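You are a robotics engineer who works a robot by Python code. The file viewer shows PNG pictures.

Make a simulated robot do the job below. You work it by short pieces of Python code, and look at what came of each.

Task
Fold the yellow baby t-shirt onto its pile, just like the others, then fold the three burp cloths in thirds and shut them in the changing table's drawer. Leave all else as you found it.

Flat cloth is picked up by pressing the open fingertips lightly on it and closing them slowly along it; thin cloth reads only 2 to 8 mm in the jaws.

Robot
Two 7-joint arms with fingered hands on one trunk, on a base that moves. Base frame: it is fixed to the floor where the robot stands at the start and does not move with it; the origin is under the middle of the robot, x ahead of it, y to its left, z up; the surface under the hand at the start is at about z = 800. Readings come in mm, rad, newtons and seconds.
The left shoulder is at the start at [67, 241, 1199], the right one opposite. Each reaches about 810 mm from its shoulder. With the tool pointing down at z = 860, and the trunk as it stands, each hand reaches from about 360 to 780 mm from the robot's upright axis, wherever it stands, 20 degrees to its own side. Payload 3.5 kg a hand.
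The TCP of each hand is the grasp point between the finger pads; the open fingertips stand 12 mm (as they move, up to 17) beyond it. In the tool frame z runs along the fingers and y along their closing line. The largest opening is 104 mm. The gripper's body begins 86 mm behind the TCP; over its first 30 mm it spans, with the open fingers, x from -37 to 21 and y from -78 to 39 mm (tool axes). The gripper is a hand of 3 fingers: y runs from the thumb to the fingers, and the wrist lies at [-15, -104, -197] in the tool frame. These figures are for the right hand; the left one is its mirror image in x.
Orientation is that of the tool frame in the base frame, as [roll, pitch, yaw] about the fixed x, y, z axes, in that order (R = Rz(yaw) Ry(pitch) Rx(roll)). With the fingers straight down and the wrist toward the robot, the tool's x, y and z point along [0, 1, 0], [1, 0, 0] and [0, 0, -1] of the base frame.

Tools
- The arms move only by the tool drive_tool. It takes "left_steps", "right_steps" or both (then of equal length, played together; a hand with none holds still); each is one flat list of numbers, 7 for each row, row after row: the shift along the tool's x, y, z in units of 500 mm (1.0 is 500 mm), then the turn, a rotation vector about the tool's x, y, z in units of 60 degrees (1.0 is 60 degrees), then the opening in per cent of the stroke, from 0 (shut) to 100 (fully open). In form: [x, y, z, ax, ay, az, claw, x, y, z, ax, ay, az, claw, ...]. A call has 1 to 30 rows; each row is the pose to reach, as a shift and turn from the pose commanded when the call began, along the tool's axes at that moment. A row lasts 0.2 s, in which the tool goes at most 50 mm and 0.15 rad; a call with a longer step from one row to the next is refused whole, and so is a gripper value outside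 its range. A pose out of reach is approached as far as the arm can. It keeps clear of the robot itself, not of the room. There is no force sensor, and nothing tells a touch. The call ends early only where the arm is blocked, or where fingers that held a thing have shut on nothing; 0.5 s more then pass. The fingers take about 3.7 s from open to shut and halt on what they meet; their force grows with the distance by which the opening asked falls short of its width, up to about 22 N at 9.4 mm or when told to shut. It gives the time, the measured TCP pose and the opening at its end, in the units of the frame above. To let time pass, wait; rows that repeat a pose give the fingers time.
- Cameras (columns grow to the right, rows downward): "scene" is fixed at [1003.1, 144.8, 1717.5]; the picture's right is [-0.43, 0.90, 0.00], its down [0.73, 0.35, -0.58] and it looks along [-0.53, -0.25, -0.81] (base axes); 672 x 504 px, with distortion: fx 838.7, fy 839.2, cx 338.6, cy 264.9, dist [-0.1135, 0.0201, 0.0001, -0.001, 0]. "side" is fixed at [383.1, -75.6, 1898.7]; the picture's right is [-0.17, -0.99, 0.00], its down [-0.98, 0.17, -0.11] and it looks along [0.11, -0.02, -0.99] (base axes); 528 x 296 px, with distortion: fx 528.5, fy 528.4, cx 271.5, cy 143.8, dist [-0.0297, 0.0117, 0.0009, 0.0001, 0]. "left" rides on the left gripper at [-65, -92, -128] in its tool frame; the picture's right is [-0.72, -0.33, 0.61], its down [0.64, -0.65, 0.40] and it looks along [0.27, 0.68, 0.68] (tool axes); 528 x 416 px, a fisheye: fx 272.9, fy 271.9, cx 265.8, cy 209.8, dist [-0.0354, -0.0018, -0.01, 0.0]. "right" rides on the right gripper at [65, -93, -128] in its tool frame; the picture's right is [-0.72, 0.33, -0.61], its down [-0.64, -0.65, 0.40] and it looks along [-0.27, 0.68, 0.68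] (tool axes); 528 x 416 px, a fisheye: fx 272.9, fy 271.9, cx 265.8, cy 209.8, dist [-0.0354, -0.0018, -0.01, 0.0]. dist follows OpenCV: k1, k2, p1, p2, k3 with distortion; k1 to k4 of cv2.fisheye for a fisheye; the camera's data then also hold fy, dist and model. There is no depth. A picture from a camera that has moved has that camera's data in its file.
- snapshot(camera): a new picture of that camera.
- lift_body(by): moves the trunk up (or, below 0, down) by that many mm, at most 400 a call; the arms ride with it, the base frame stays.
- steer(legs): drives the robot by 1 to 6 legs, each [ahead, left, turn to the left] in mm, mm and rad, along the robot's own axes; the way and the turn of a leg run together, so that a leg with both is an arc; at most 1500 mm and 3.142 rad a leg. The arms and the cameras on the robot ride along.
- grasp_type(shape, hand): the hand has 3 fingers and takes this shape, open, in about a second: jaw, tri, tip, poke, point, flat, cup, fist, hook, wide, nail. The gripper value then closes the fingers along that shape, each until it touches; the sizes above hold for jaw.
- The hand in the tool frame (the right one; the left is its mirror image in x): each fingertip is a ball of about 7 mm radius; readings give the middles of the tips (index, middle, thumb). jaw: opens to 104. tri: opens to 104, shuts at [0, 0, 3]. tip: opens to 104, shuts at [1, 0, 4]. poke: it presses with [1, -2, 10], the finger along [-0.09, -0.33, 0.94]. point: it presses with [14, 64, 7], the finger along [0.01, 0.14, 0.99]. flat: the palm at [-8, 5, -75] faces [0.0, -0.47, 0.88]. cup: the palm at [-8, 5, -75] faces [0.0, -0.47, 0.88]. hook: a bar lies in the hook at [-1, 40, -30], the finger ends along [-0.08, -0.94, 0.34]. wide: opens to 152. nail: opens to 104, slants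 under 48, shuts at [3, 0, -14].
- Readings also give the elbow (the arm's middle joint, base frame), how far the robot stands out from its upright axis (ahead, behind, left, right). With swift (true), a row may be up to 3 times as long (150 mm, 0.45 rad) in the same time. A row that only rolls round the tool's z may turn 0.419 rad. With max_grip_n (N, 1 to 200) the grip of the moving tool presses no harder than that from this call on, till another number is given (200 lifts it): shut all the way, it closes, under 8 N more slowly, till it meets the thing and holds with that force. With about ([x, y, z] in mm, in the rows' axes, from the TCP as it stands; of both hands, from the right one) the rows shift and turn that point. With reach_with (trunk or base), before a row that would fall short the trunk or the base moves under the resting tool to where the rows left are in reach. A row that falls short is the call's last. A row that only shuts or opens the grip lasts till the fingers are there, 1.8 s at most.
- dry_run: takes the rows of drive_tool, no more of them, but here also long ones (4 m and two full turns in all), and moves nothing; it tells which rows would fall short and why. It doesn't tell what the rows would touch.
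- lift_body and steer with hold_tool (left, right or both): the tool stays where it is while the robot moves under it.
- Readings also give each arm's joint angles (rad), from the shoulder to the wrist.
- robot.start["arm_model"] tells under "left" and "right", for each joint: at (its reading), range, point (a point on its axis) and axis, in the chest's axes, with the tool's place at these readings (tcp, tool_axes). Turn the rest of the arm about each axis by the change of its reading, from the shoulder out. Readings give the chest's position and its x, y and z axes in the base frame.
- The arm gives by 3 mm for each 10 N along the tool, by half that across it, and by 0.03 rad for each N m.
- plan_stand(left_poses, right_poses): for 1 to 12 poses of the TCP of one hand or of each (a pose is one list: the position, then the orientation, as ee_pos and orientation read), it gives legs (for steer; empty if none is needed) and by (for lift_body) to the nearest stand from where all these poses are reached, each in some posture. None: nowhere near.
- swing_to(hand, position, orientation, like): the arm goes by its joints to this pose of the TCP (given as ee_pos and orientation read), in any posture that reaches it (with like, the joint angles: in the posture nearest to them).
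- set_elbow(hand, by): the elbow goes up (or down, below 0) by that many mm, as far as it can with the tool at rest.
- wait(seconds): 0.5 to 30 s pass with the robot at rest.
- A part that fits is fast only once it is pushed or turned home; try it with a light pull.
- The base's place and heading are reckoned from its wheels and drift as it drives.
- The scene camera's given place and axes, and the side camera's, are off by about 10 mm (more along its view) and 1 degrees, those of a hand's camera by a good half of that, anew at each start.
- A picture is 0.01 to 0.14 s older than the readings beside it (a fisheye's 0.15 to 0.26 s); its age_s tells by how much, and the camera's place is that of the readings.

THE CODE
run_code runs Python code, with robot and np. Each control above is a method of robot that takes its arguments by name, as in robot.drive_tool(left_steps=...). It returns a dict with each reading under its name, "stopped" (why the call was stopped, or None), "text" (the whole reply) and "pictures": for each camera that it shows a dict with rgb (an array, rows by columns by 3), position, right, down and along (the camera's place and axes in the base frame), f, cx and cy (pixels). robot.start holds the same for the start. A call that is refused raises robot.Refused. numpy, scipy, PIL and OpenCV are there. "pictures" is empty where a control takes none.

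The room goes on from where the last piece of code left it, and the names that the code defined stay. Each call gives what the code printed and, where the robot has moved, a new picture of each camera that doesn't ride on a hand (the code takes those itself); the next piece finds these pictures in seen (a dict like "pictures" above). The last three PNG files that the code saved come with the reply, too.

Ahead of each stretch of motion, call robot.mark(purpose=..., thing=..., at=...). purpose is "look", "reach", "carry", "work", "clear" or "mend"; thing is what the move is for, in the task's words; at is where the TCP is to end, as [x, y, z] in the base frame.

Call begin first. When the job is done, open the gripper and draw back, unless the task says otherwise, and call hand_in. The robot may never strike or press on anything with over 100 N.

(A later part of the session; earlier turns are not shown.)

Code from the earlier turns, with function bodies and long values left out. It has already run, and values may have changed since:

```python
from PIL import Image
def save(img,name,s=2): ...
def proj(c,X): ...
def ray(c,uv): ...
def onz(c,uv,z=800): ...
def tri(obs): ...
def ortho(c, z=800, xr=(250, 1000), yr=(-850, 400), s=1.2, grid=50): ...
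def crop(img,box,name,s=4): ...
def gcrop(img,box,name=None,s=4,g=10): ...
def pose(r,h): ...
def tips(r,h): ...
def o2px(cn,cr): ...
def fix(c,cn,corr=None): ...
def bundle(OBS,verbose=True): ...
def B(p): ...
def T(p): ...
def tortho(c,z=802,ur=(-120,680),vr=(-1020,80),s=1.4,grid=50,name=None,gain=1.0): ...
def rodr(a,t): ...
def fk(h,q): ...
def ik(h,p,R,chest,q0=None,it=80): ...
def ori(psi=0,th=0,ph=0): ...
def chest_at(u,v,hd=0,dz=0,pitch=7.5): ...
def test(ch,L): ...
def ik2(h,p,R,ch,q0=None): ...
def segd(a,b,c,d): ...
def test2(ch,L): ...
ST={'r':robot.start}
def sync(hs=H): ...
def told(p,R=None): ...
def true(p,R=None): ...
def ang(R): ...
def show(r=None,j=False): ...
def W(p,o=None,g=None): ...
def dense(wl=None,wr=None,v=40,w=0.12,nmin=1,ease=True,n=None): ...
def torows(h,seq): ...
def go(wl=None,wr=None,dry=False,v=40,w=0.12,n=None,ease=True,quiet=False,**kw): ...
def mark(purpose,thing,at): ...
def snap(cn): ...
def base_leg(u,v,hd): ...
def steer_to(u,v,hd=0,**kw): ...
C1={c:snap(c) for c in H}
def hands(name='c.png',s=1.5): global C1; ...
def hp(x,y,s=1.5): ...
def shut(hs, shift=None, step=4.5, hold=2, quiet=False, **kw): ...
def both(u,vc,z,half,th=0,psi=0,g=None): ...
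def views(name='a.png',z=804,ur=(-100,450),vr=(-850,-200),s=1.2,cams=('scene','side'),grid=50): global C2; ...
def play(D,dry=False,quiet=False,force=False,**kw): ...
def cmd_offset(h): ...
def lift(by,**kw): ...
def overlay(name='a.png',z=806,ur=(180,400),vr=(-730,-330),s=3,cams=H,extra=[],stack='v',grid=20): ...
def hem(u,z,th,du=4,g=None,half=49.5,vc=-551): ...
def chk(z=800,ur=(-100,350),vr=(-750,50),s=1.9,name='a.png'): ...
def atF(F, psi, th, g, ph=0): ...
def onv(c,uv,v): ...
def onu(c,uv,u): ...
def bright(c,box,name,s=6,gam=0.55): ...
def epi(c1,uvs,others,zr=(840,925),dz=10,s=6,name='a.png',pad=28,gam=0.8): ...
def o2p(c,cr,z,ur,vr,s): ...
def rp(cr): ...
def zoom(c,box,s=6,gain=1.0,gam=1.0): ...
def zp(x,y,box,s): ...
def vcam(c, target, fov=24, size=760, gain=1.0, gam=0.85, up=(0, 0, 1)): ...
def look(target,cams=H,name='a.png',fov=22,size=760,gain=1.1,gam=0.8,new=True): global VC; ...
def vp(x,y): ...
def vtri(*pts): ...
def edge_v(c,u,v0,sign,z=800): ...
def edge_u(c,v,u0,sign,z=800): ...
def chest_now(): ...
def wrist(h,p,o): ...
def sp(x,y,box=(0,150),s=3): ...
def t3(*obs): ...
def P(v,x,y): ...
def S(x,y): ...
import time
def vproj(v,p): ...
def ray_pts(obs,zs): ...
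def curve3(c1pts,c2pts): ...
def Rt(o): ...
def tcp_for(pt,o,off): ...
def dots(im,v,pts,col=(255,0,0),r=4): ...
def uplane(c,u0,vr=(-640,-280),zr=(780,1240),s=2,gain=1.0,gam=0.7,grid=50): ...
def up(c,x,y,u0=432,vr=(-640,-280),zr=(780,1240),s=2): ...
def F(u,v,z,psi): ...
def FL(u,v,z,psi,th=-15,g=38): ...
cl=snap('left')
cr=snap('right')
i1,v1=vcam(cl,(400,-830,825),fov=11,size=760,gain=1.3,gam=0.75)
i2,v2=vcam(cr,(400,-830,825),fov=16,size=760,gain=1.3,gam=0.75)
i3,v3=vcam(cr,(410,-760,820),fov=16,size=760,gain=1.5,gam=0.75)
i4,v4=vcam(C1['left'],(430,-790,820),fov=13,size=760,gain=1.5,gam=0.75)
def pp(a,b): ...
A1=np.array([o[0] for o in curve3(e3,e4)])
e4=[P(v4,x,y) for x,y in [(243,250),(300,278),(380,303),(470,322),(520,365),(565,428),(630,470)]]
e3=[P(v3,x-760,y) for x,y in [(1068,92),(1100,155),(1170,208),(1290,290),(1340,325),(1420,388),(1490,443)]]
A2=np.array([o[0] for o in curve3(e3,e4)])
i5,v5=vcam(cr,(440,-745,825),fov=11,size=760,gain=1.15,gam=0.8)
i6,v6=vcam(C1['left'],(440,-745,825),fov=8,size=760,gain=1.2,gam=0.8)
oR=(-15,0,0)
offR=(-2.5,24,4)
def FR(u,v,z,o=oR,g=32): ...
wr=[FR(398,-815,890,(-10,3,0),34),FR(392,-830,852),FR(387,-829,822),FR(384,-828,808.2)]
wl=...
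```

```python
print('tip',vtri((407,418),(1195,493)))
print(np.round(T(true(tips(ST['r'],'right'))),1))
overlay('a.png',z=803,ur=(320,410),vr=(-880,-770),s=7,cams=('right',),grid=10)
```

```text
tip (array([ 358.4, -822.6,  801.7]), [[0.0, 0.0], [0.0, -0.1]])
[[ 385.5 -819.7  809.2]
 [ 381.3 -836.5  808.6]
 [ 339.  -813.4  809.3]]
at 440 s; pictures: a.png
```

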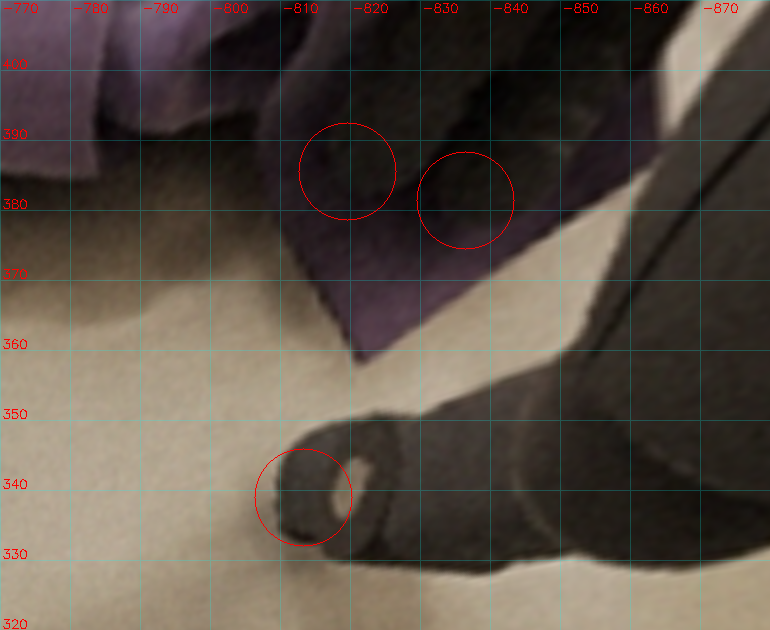

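```python
oR=(-15,2,0)
go(None,[FR(388,-830,818,oR),FR(398,-833,818,oR),FR(397.5,-833,808.6,oR)],v=[9,9,7])
shut(['right'],shift={'right':(-8,2,0)},step=3.5,hold=1)
look((366,-826,812),cams=['left','right'],name='a.png',fov=15,gain=1.25,gam=0.75)
```

```text
t 441.1 stopped None base [98.6, -270.1, 0.129] chest [153.4, -261.6, 1191.6]
  left [ 299.9 -515.2  925.4] [-38.2  15.1 -25.1] open 38.4 err [-0.1 -0.2  0.4] tipz [931.7 924.8 916.3] elb [  24. -179. 1083.]
  right [ 375.5 -824.4  813.1] [-15.2   2.2   0.2] open 32.2 err [ 0.7 -0.   1.3] tipz [810.3 809.7 808.8] elb [  11. -898. 1088.]
t 443.9 stopped None base [98.6, -270.1, 0.129] chest [153.6, -261.7, 1191.6]
  left [ 299.7 -515.3  925.4] [-38.2  15.1 -25.1] open 38.4 err [-0.3 -0.3  0.4] tipz [931.7 924.8 916.3] elb [  24. -178. 1083.]
  right [ 366.9 -822.4  811.2] [-15.1   2.1   0.1] open 6.7 err [ 0.  -0.1 -0.6] tipz [809.2 810.6 813.3] elb [   7. -906. 1087.]
at 444 s; pictures: scene, side, a.png
```

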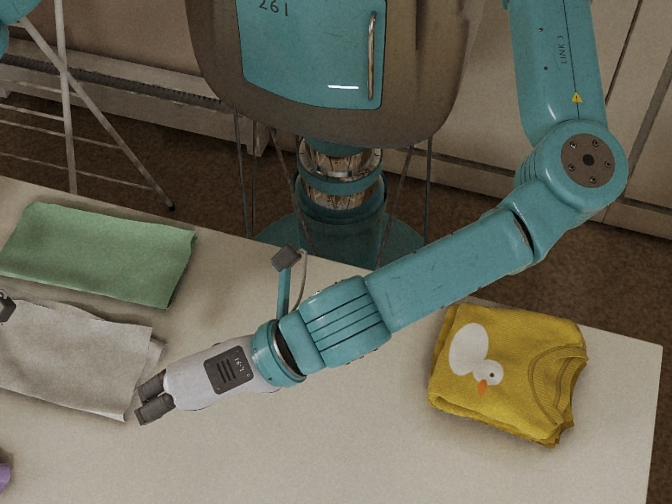

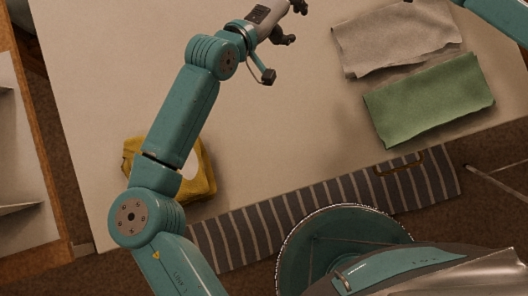

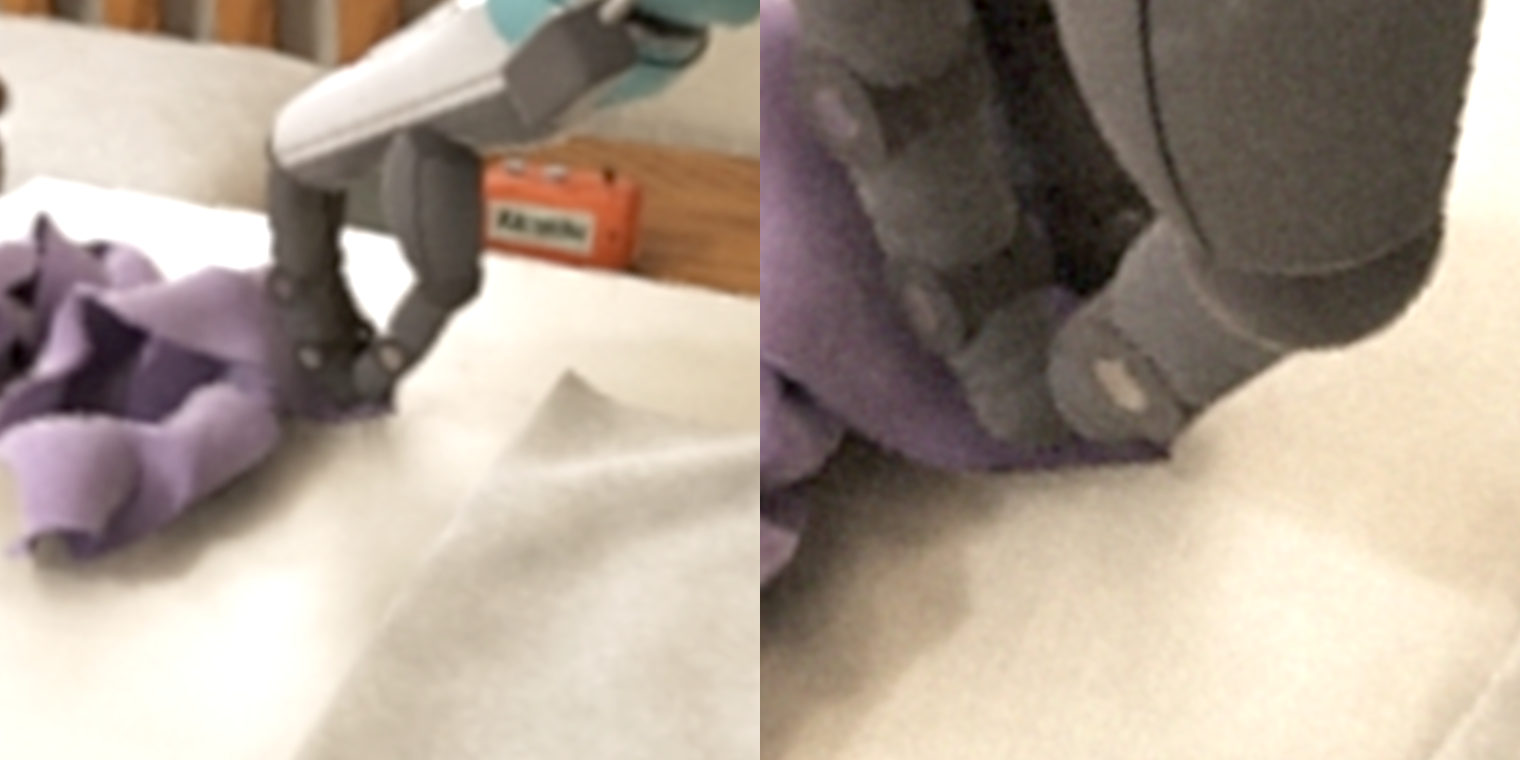

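```python
oR=(-15,-1,0)
go(None,[W((367,-822.4,810),oR,0),W((349,-818,810),oR,0),W((352,-819,820),oR,8),W((364,-822,824),oR,32)],v=[4,8,8,10])
overlay('a.png',z=803,ur=(310,410),vr=(-880,-770),s=7,cams=('right',),grid=10)
look((366,-826,812),cams=['left','right'],name='b.png',fov=15,gain=1.25,gam=0.75)
```

```text
ENDED SHORT  stopped in row 1 (right hand): the held thing left the tool; the commanded pose is now the measured one
t 445.4 stopped stopped in row 1 (right hand): the held thing left the tool; the commanded pose is now the measured one base [98.6, -270.1, 0.129] chest [153.6, -261.6, 1191.5]
  left [ 299.7 -515.3  925.3] [-38.2  15.1 -25.1] open 38.4 err [-0.3 -0.3  0.3] tipz [931.6 924.7 916.2] elb [  24. -178. 1083.]
  right [ 368.1 -822.7  812.8] [-15.1  -0.2  -0.1] open 0.0 err [  4.1  -0.7 -11.2] tipz [808.5 808.8 809.9] elb [  10. -900. 1089.]
Traceback (most recent call last):
  File "code208", line 3, in <module>
    go(None,[W((367,-822.4,810),oR,0),W((349,-818,810),oR,0),W((352,-819,820),oR,8),W((364,-822,824),oR,32)],v=[4,8,8,10])
    ~~^^^^^^^^^^^^^^^^^^^^^^^^^^^^^^^^^^^^^^^^^^^^^^^^^^^^^^^^^^^^^^^^^^^^^^^^^^^^^^^^^^^^^^^^^^^^^^^^^^^^^^^^^^^^^^^^^^^^
  File "code10", line 75, in go
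    return play(dense(wl,wr,v=v,w=w,n=n,ease=ease),dry=dry,quiet=quiet,**kw)
  File "code20", line 20, in play
    raise RuntimeError('ended short')
RuntimeError: ended short
at 445 s; pictures: scene, side
```

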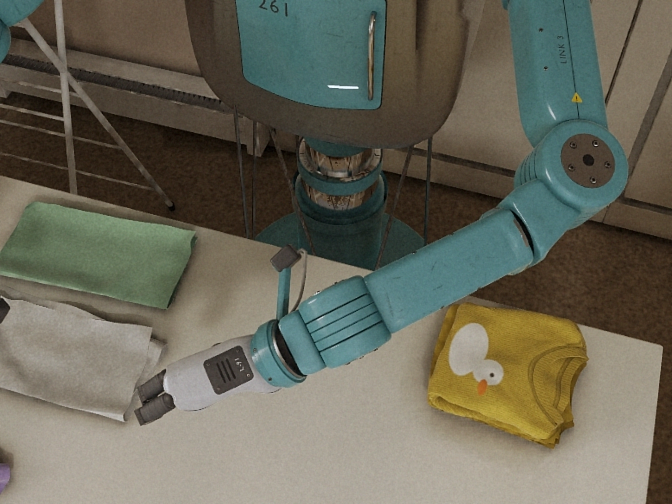

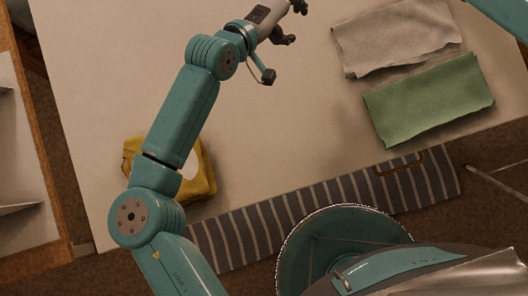

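```python
go(None,[W((366,-822,811),oR,0),W((348,-818,811),oR,0),W((351,-819,820),oR,8),W((364,-822,824),oR,32)],v=[4,8,8,10])
overlay('a.png',z=803,ur=(310,410),vr=(-880,-770),s=7,cams=('right',),grid=10)
look((366,-826,812),cams=['left','right'],name='b.png',fov=15,gain=1.25,gam=0.75)
```

```text
t 448.8 stopped None base [98.6, -270.1, 0.129] chest [153.6, -261.7, 1191.6]
  left [ 299.7 -515.2  925.4] [-38.   15.1 -25.1] open 38.4 err [0.  0.1 0.1] tipz [931.7 924.8 916.3] elb [  24. -178. 1083.]
  right [ 364.6 -821.5  823.9] [-15.   -0.9   0.2] open 29.2 err [ 0.6  0.5 -0.1] tipz [819.9 820.  821.6] elb [   9. -906. 1093.]
at 449 s; pictures: scene, side, a.png, b.png
```

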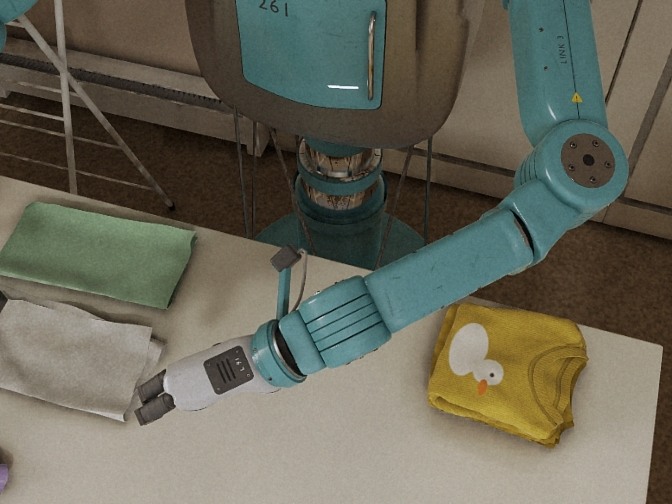

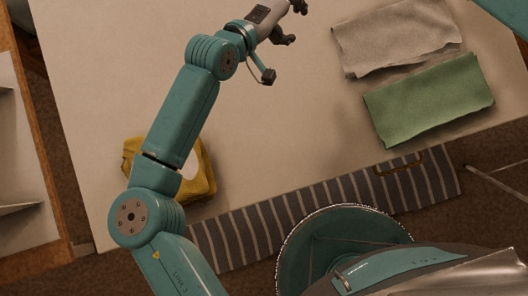

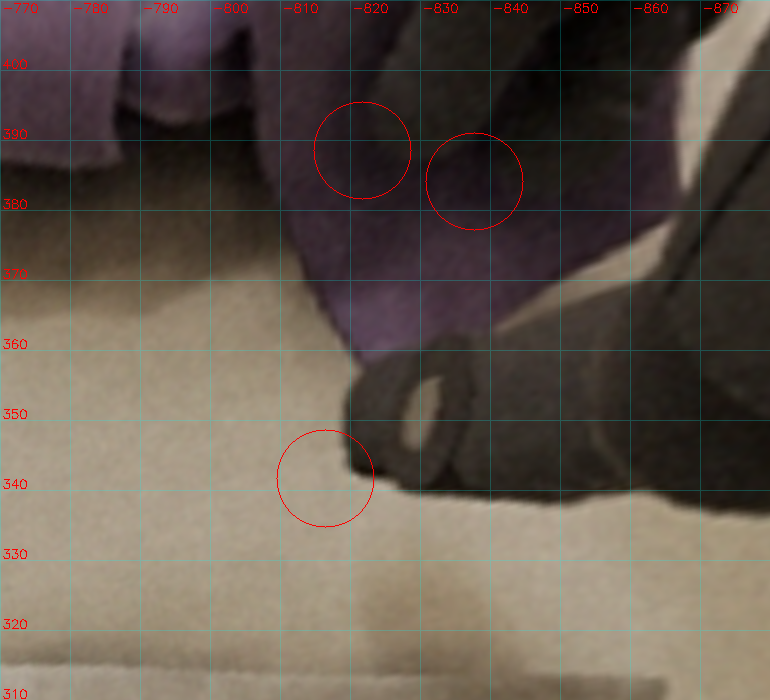

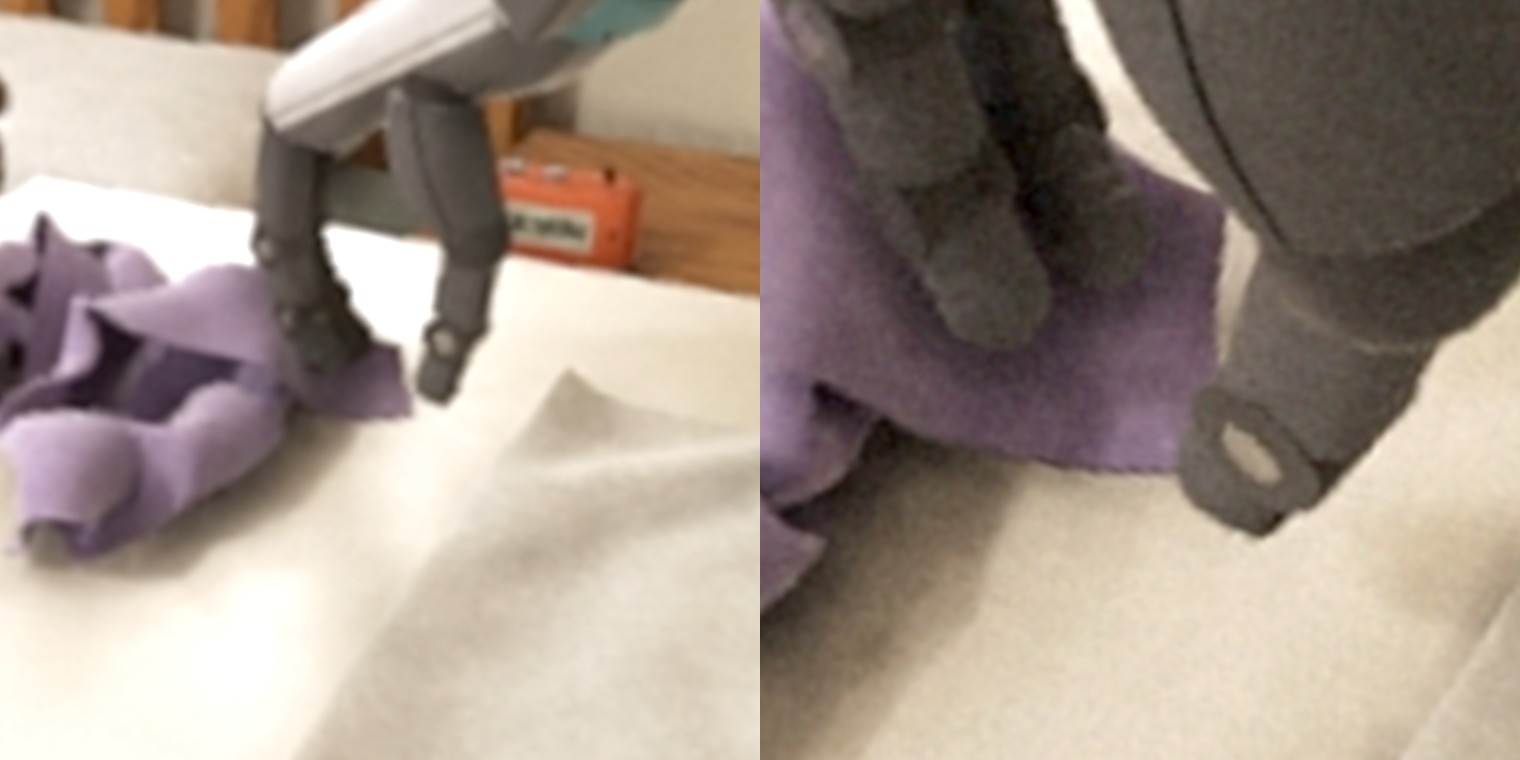

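```python
offR=(-2.5,22.5,4); o1=(-15,-10,0)
go(None,[FR(385,-831,807.6,o1,30),FR(357,-826,807.6,o1,30),FR(357,-826,816,(-15,-6,0),30)],v=[7,9,7])
overlay('a.png',z=803,ur=(300,410),vr=(-880,-770),s=7,cams=('right',),grid=10)
look((356,-826,812),cams=['left','right'],name='b.png',fov=15,gain=1.25,gam=0.75)
```

```text
t 450.5 stopped None base [98.6, -270.1, 0.129] chest [153.5, -261.8, 1191.7]
  left [ 299.6 -515.3  925.4] [-38.   15.1 -25.1] open 38.4 err [-0.1  0.   0.1] tipz [931.7 924.8 916.3] elb [  24. -179. 1083.]
  right [ 336.1 -817.5  821.5] [-15.   -6.1   0.1] open 29.9 err [-0.4  0.4 -0.8] tipz [814.4 815.7 821.6] elb [   3. -918. 1098.]
at 450 s; pictures: scene, side, a.png, b.png
```

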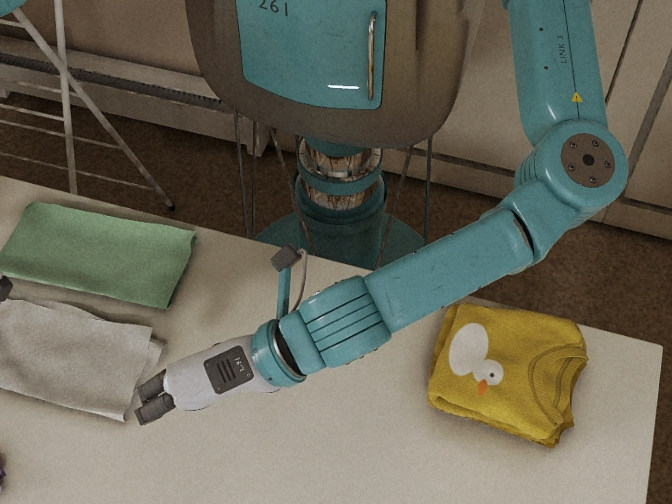

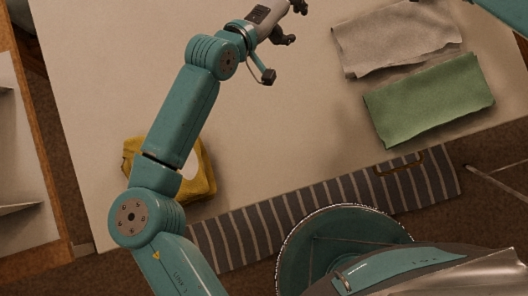

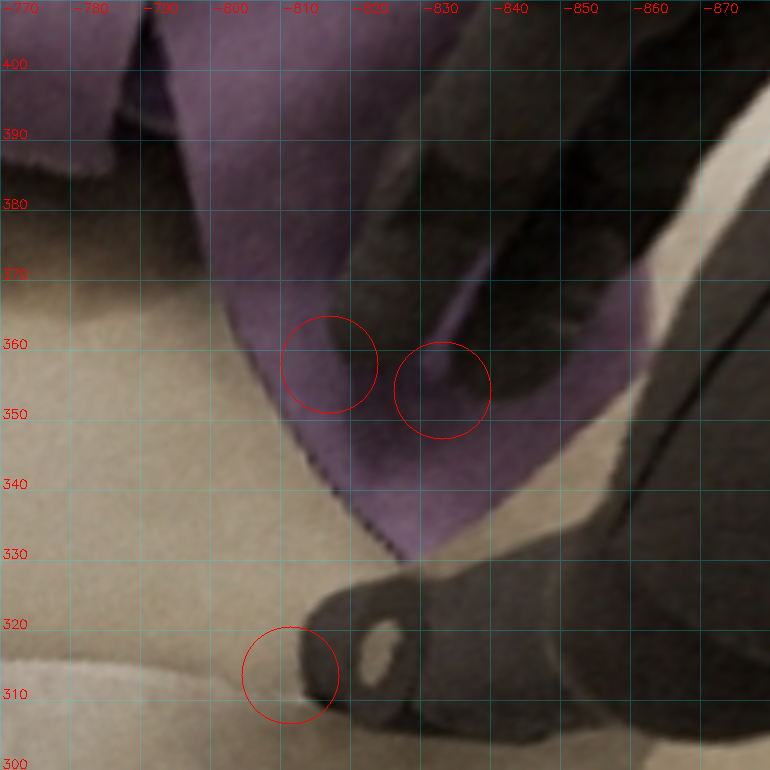

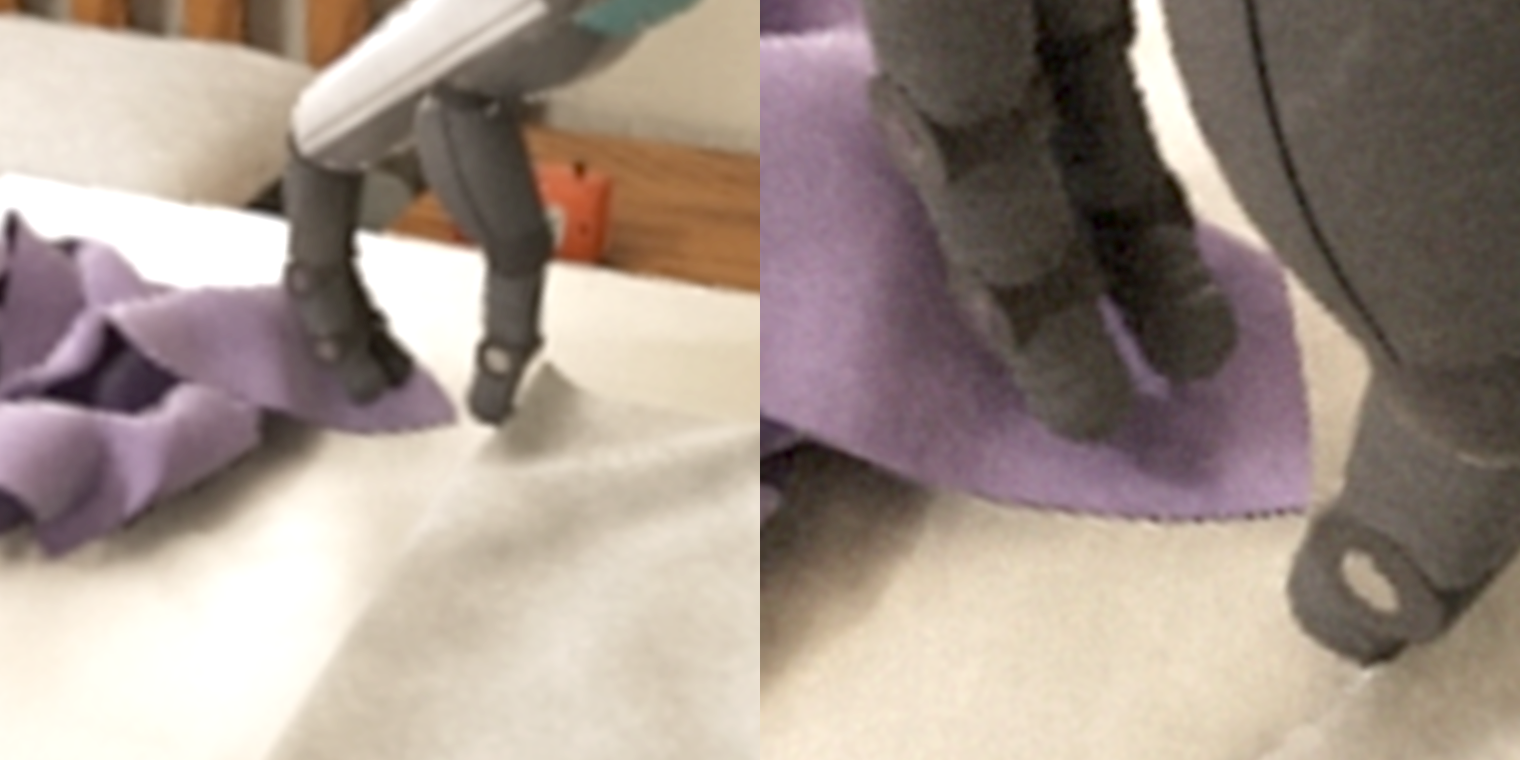

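```python
oR=(-2,-0.5,0)
go(None,[W((340,-820,838),(-10,2,0),30),W((356,-826.5,836),(-3,8,0),30),W((357.5,-827,815.5),(-2,8,0),30),W((358,-827,810.8),oR,30)],v=[12,12,8,5])
shut(['right'],step=3.5,hold=1)
look((356,-826,812),cams=['left','right'],name='b.png',fov=15,gain=1.25,gam=0.75)
```

```text
t 452.6 stopped None base [98.6, -270.1, 0.129] chest [153.2, -261.5, 1191.8]
  left [ 299.4 -515.1  925.5] [-38.   15.1 -25.1] open 38.4 err [-0.3  0.2  0.2] tipz [931.8 924.9 916.4] elb [  24. -179. 1083.]
  right [ 359.2 -826.7  813.2] [-1.8 -0.2  0.3] open 30.4 err [1.2 0.3 2.4] tipz [808.4 809.7 810.9] elb [   1. -920. 1094.]
t 456.1 stopped None base [98.6, -270.1, 0.129] chest [153.3, -261.6, 1191.7]
  left [ 299.5 -515.2  925.6] [-38.2  15.1 -25.1] open 38.4 err [-0.2  0.1  0.3] tipz [931.9 925.  916.5] elb [  24. -179. 1083.]
  right [ 358.4 -826.5  812.3] [-1.8 -0.4  0.2] open 0.0 err [0.4 0.5 1.5] tipz [808.7 809.1 809.3] elb [   1. -920. 1094.]
at 456 s; pictures: scene, side, b.png
```

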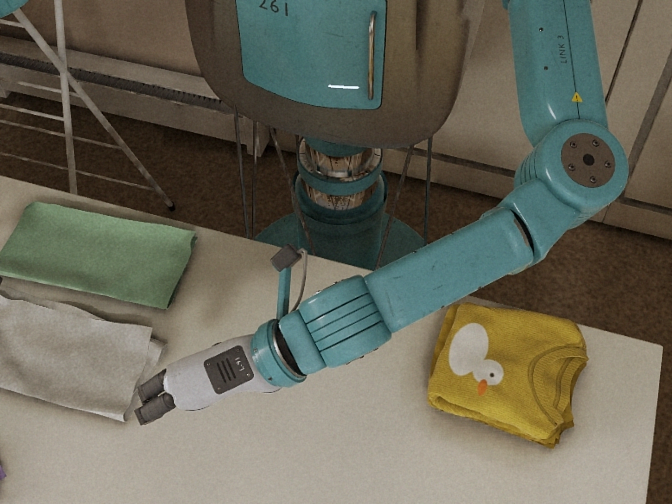

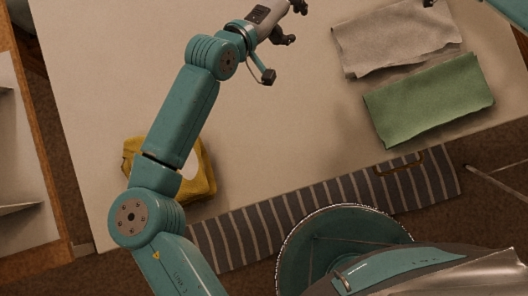

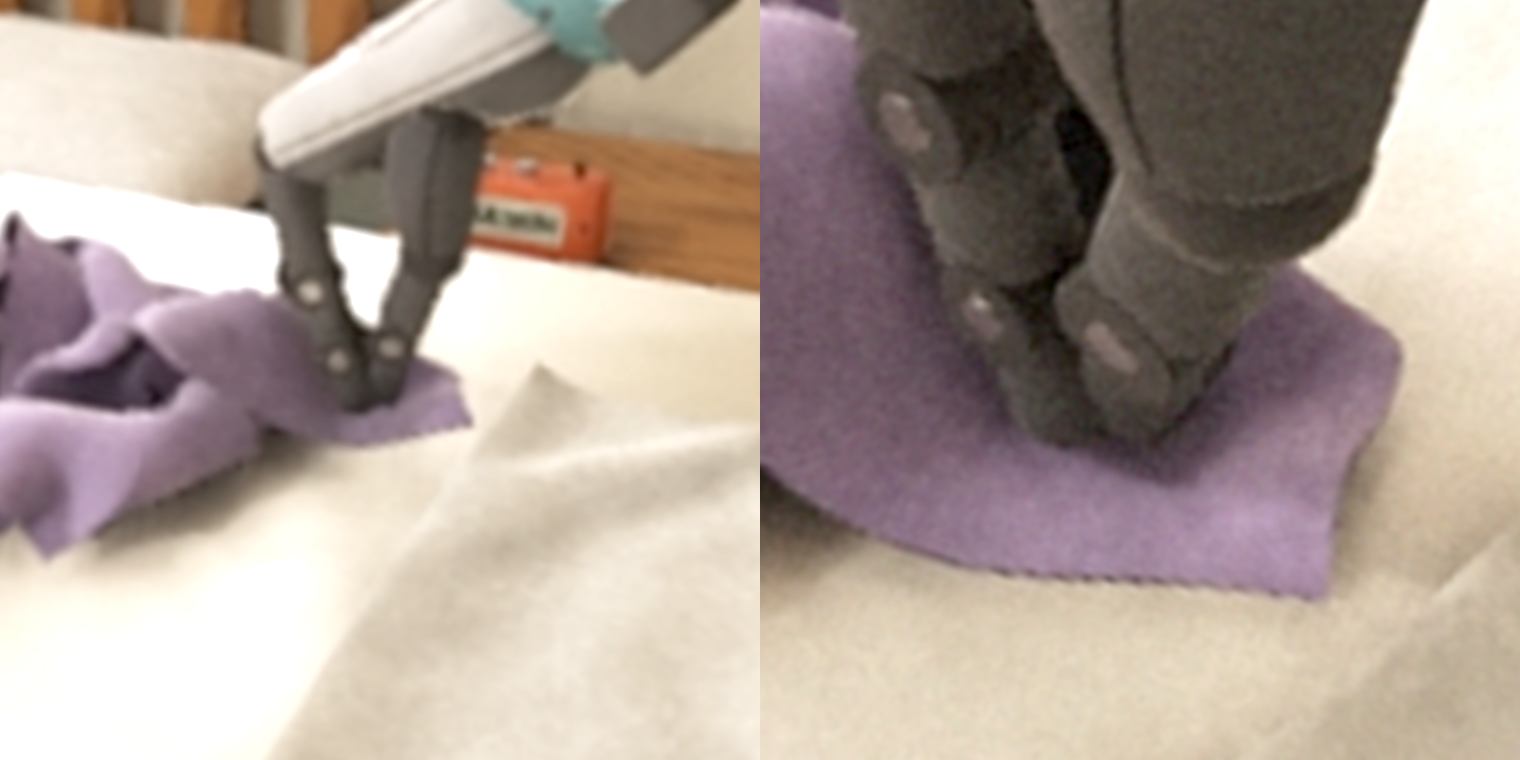

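```python
oR=(-2,0.6,0)
go(None,[W((358,-827,826),oR,2),W((357,-827,836),oR,18),W((359,-827,832),oR,32)],v=[10,10,10],quiet=True)
overlay('a.png',z=803,ur=(300,410),vr=(-880,-770),s=7,cams=('right',),grid=10)
look((356,-826,812),cams=['left','right'],name='b.png',fov=15,gain=1.25,gam=0.75)
print(np.round(T(true(tips(ST['r'],'right'))),1))
```

```text
[[ 382.5 -821.4  827.4]
 [ 381.2 -837.5  827.9]
 [ 335.3 -826.   828.4]]
at 461 s; pictures: scene, side, a.png, b.png
```

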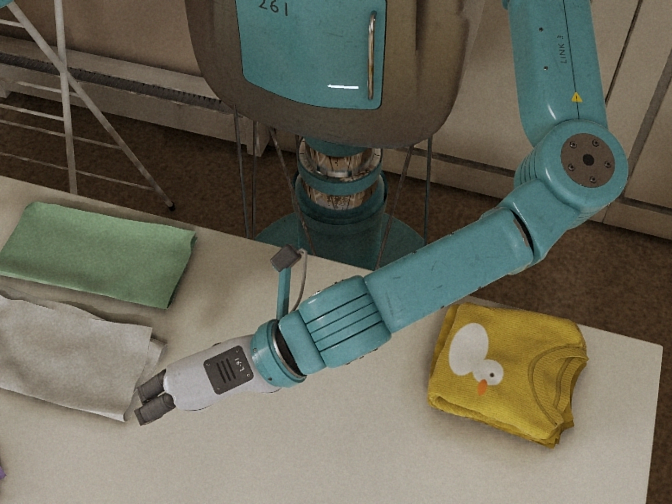

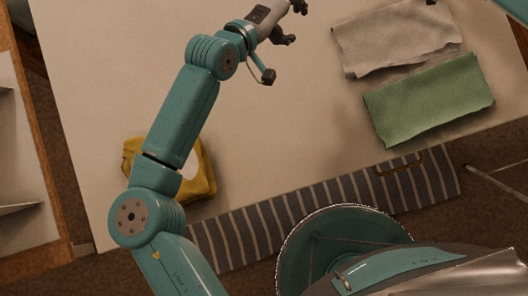

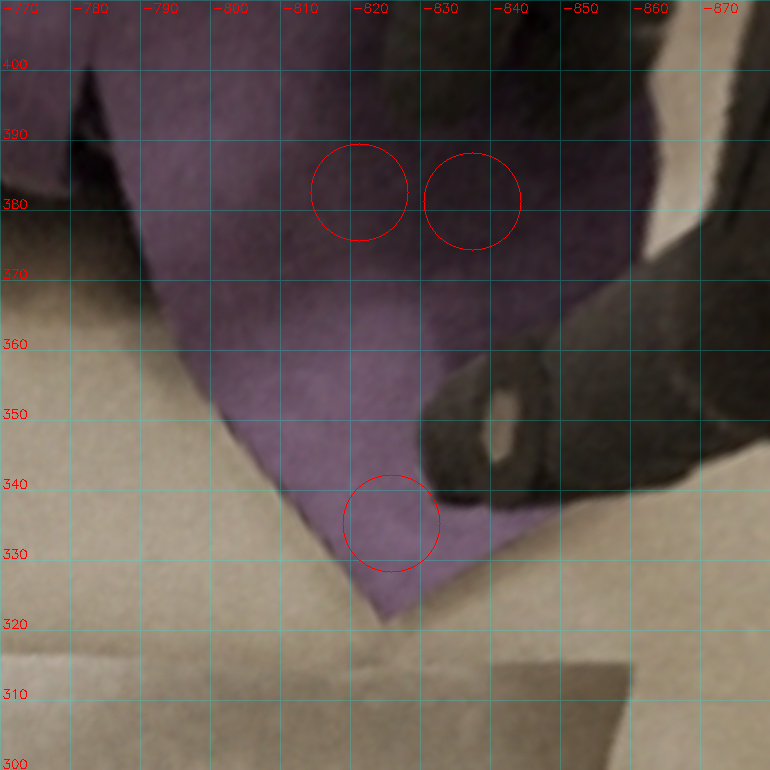

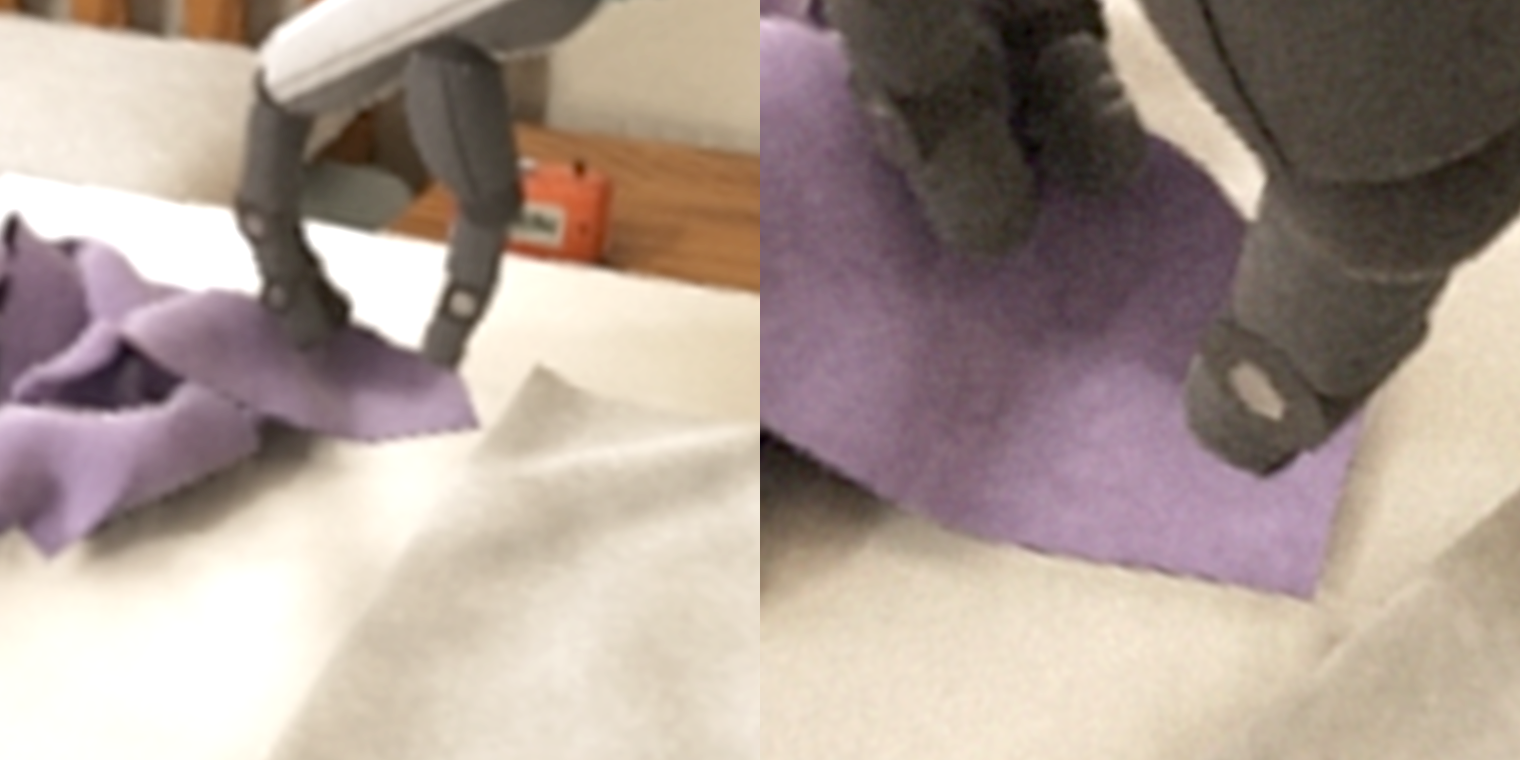

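```python
oR=(4,0.8,0)
go(None,[W((357,-823,822),oR,32),W((356.5,-822.5,810.2),oR,32)],v=[9,7])
shut(['right'],step=3.5,hold=1)
look((356,-826,812),cams=['left','right'],name='b.png',fov=15,gain=1.25,gam=0.75)
```

```text
t 461.8 stopped None base [98.6, -270.1, 0.129] chest [152.9, -261.5, 1192.0]
  left [ 299.3 -515.1  925.6] [-38.   15.1 -25.1] open 38.4 err [-0.4  0.3  0.3] tipz [931.9 925.  916.5] elb [  24. -179. 1083.]
  right [ 357.2 -822.2  813.1] [4.  1.  0.1] open 31.3 err [0.7 0.3 2.9] tipz [809.2 809.7 809.8] elb [  -2. -925. 1095.]
t 464.1 stopped None base [98.6, -270.1, 0.129] chest [153.3, -261.6, 1191.9]
  left [ 299.6 -515.2  925.5] [-38.   15.1 -25.1] open 38.4 err [-0.1  0.1  0.2] tipz [931.8 924.9 916.4] elb [  24. -179. 1083.]
  right [ 357.3 -821.8  811.3] [4.2 1.  0.1] open 8.7 err [0.8 0.7 1.1] tipz [808.7 810.3 811.8] elb [  -2. -925. 1094.]
at 464 s; pictures: scene, side, b.png
```

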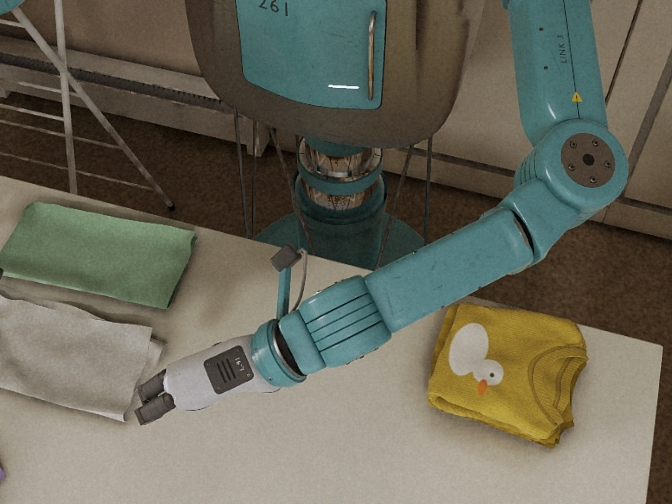

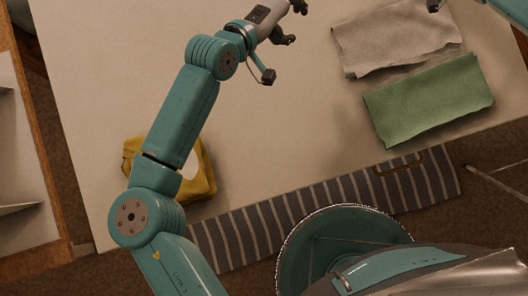

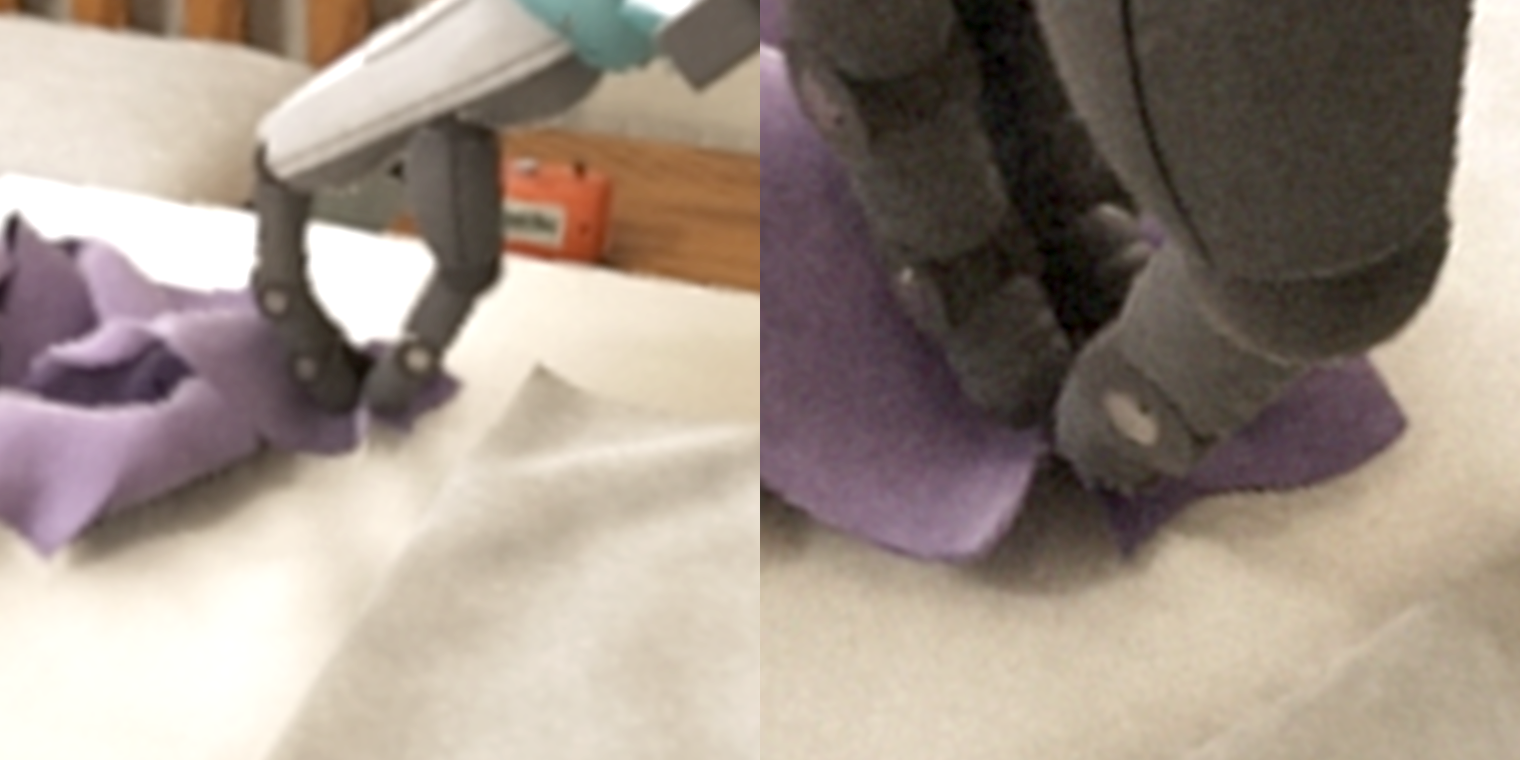

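```python
wr=[W((362,-822,835),(4,3,0),0),W((400,-812,930),(4,10,0),0),W((425,-790,1100),(4,24,0),0),W((425,-750,1225),(8,32,0),0),W((418,-660,1245),(14,34,0),0),W((400,-565,1245),(20,34,0),0)]
wl=[W((300,-510,926),(-38,15,-25),38),W((300,-490,932),(-34,12,-30),38),W((300,-450,950),(-24,8,-42),38),W((305,-415,975),(-12,3,-55),38),W((310,-400,990),(-6,0,-62),38),W((312,-395,995),(-4,0,-65),38)]
if go(wl,wr,dry=True):
    mark('carry','purple burp cloth: lift it open',wr[-1][0])
    go(wl,wr,v=[10,24,34,32,24,18])
    hands()
```

```text
17 rows: every row is in reach
t 470.4 stopped None base [98.6, -270.1, 0.129] chest [153.6, -261.6, 1192.0]
  left [ 312.2 -394.9  994.9] [ -4.1  -0.  -65. ] open 38.4 err [ 0.2  0.1 -0.1] tipz [999.1 984.3 994.1] elb [ -36.  -91. 1077.]
  right [ 399.7 -566.2 1245.1] [20.2 34.  -0.1] open 0.0 err [-0.3 -1.2  0.1] tipz [1243.8 1245.6 1243.1] elb [  43. -843. 1253.]
at 470 s; pictures: scene, side, c.png
```

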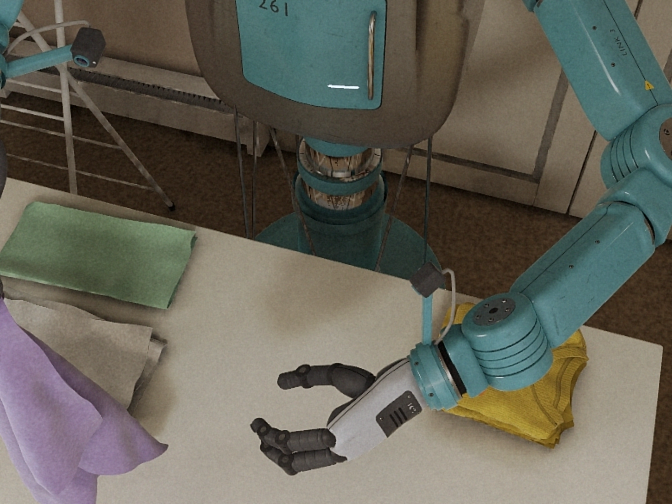

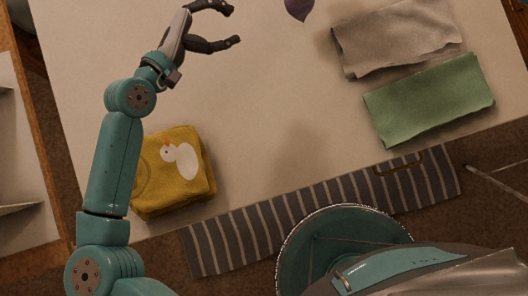

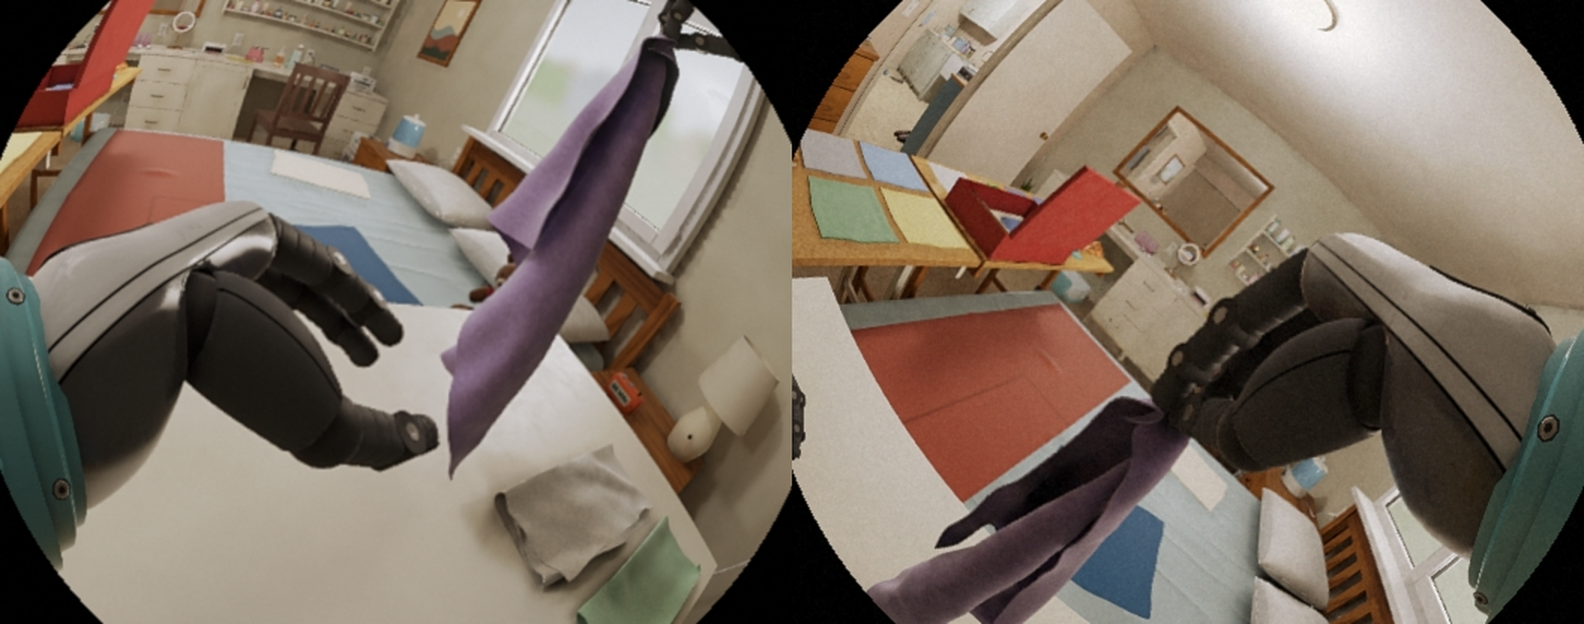

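```python
go(None,[W((388,-548,1205),(20,34,0),0)],v=10)
time.sleep(2.0)
sc=snap('scene'); cl=snap('left'); cr=snap('right')
tg=(395,-520,1010)
va_im,va=vcam(cl,tg,fov=24,size=760,gain=1.2,gam=0.75)
vb_im,vb=vcam(sc,tg,fov=8,size=760,gain=1.5,gam=1.0)
vr_im,vr=vcam(cr,(395,-520,1060),fov=25,size=760,gain=1.3,gam=0.7,up=(1,0,0))
Image.fromarray(np.hstack([va_im,vb_im])).save('b.png'); Image.fromarray(vr_im).save('a.png')
```

```text
t 475.3 stopped None base [98.6, -270.1, 0.129] chest [153.6, -261.7, 1192.0]
  left [ 312.1 -394.9  994.8] [ -4.1  -0.  -64.9] open 38.4 err [ 0.1  0.1 -0.2] tipz [999.  984.2 994. ] elb [ -36.  -91. 1077.]
  right [ 387.8 -549.1 1204.9] [20.2 34.  -0.1] open 0.0 err [-0.2 -1.1 -0.1] tipz [1203.6 1205.4 1202.9] elb [  47. -845. 1231.]
at 477 s; pictures: scene, side, b.png, a.png
```

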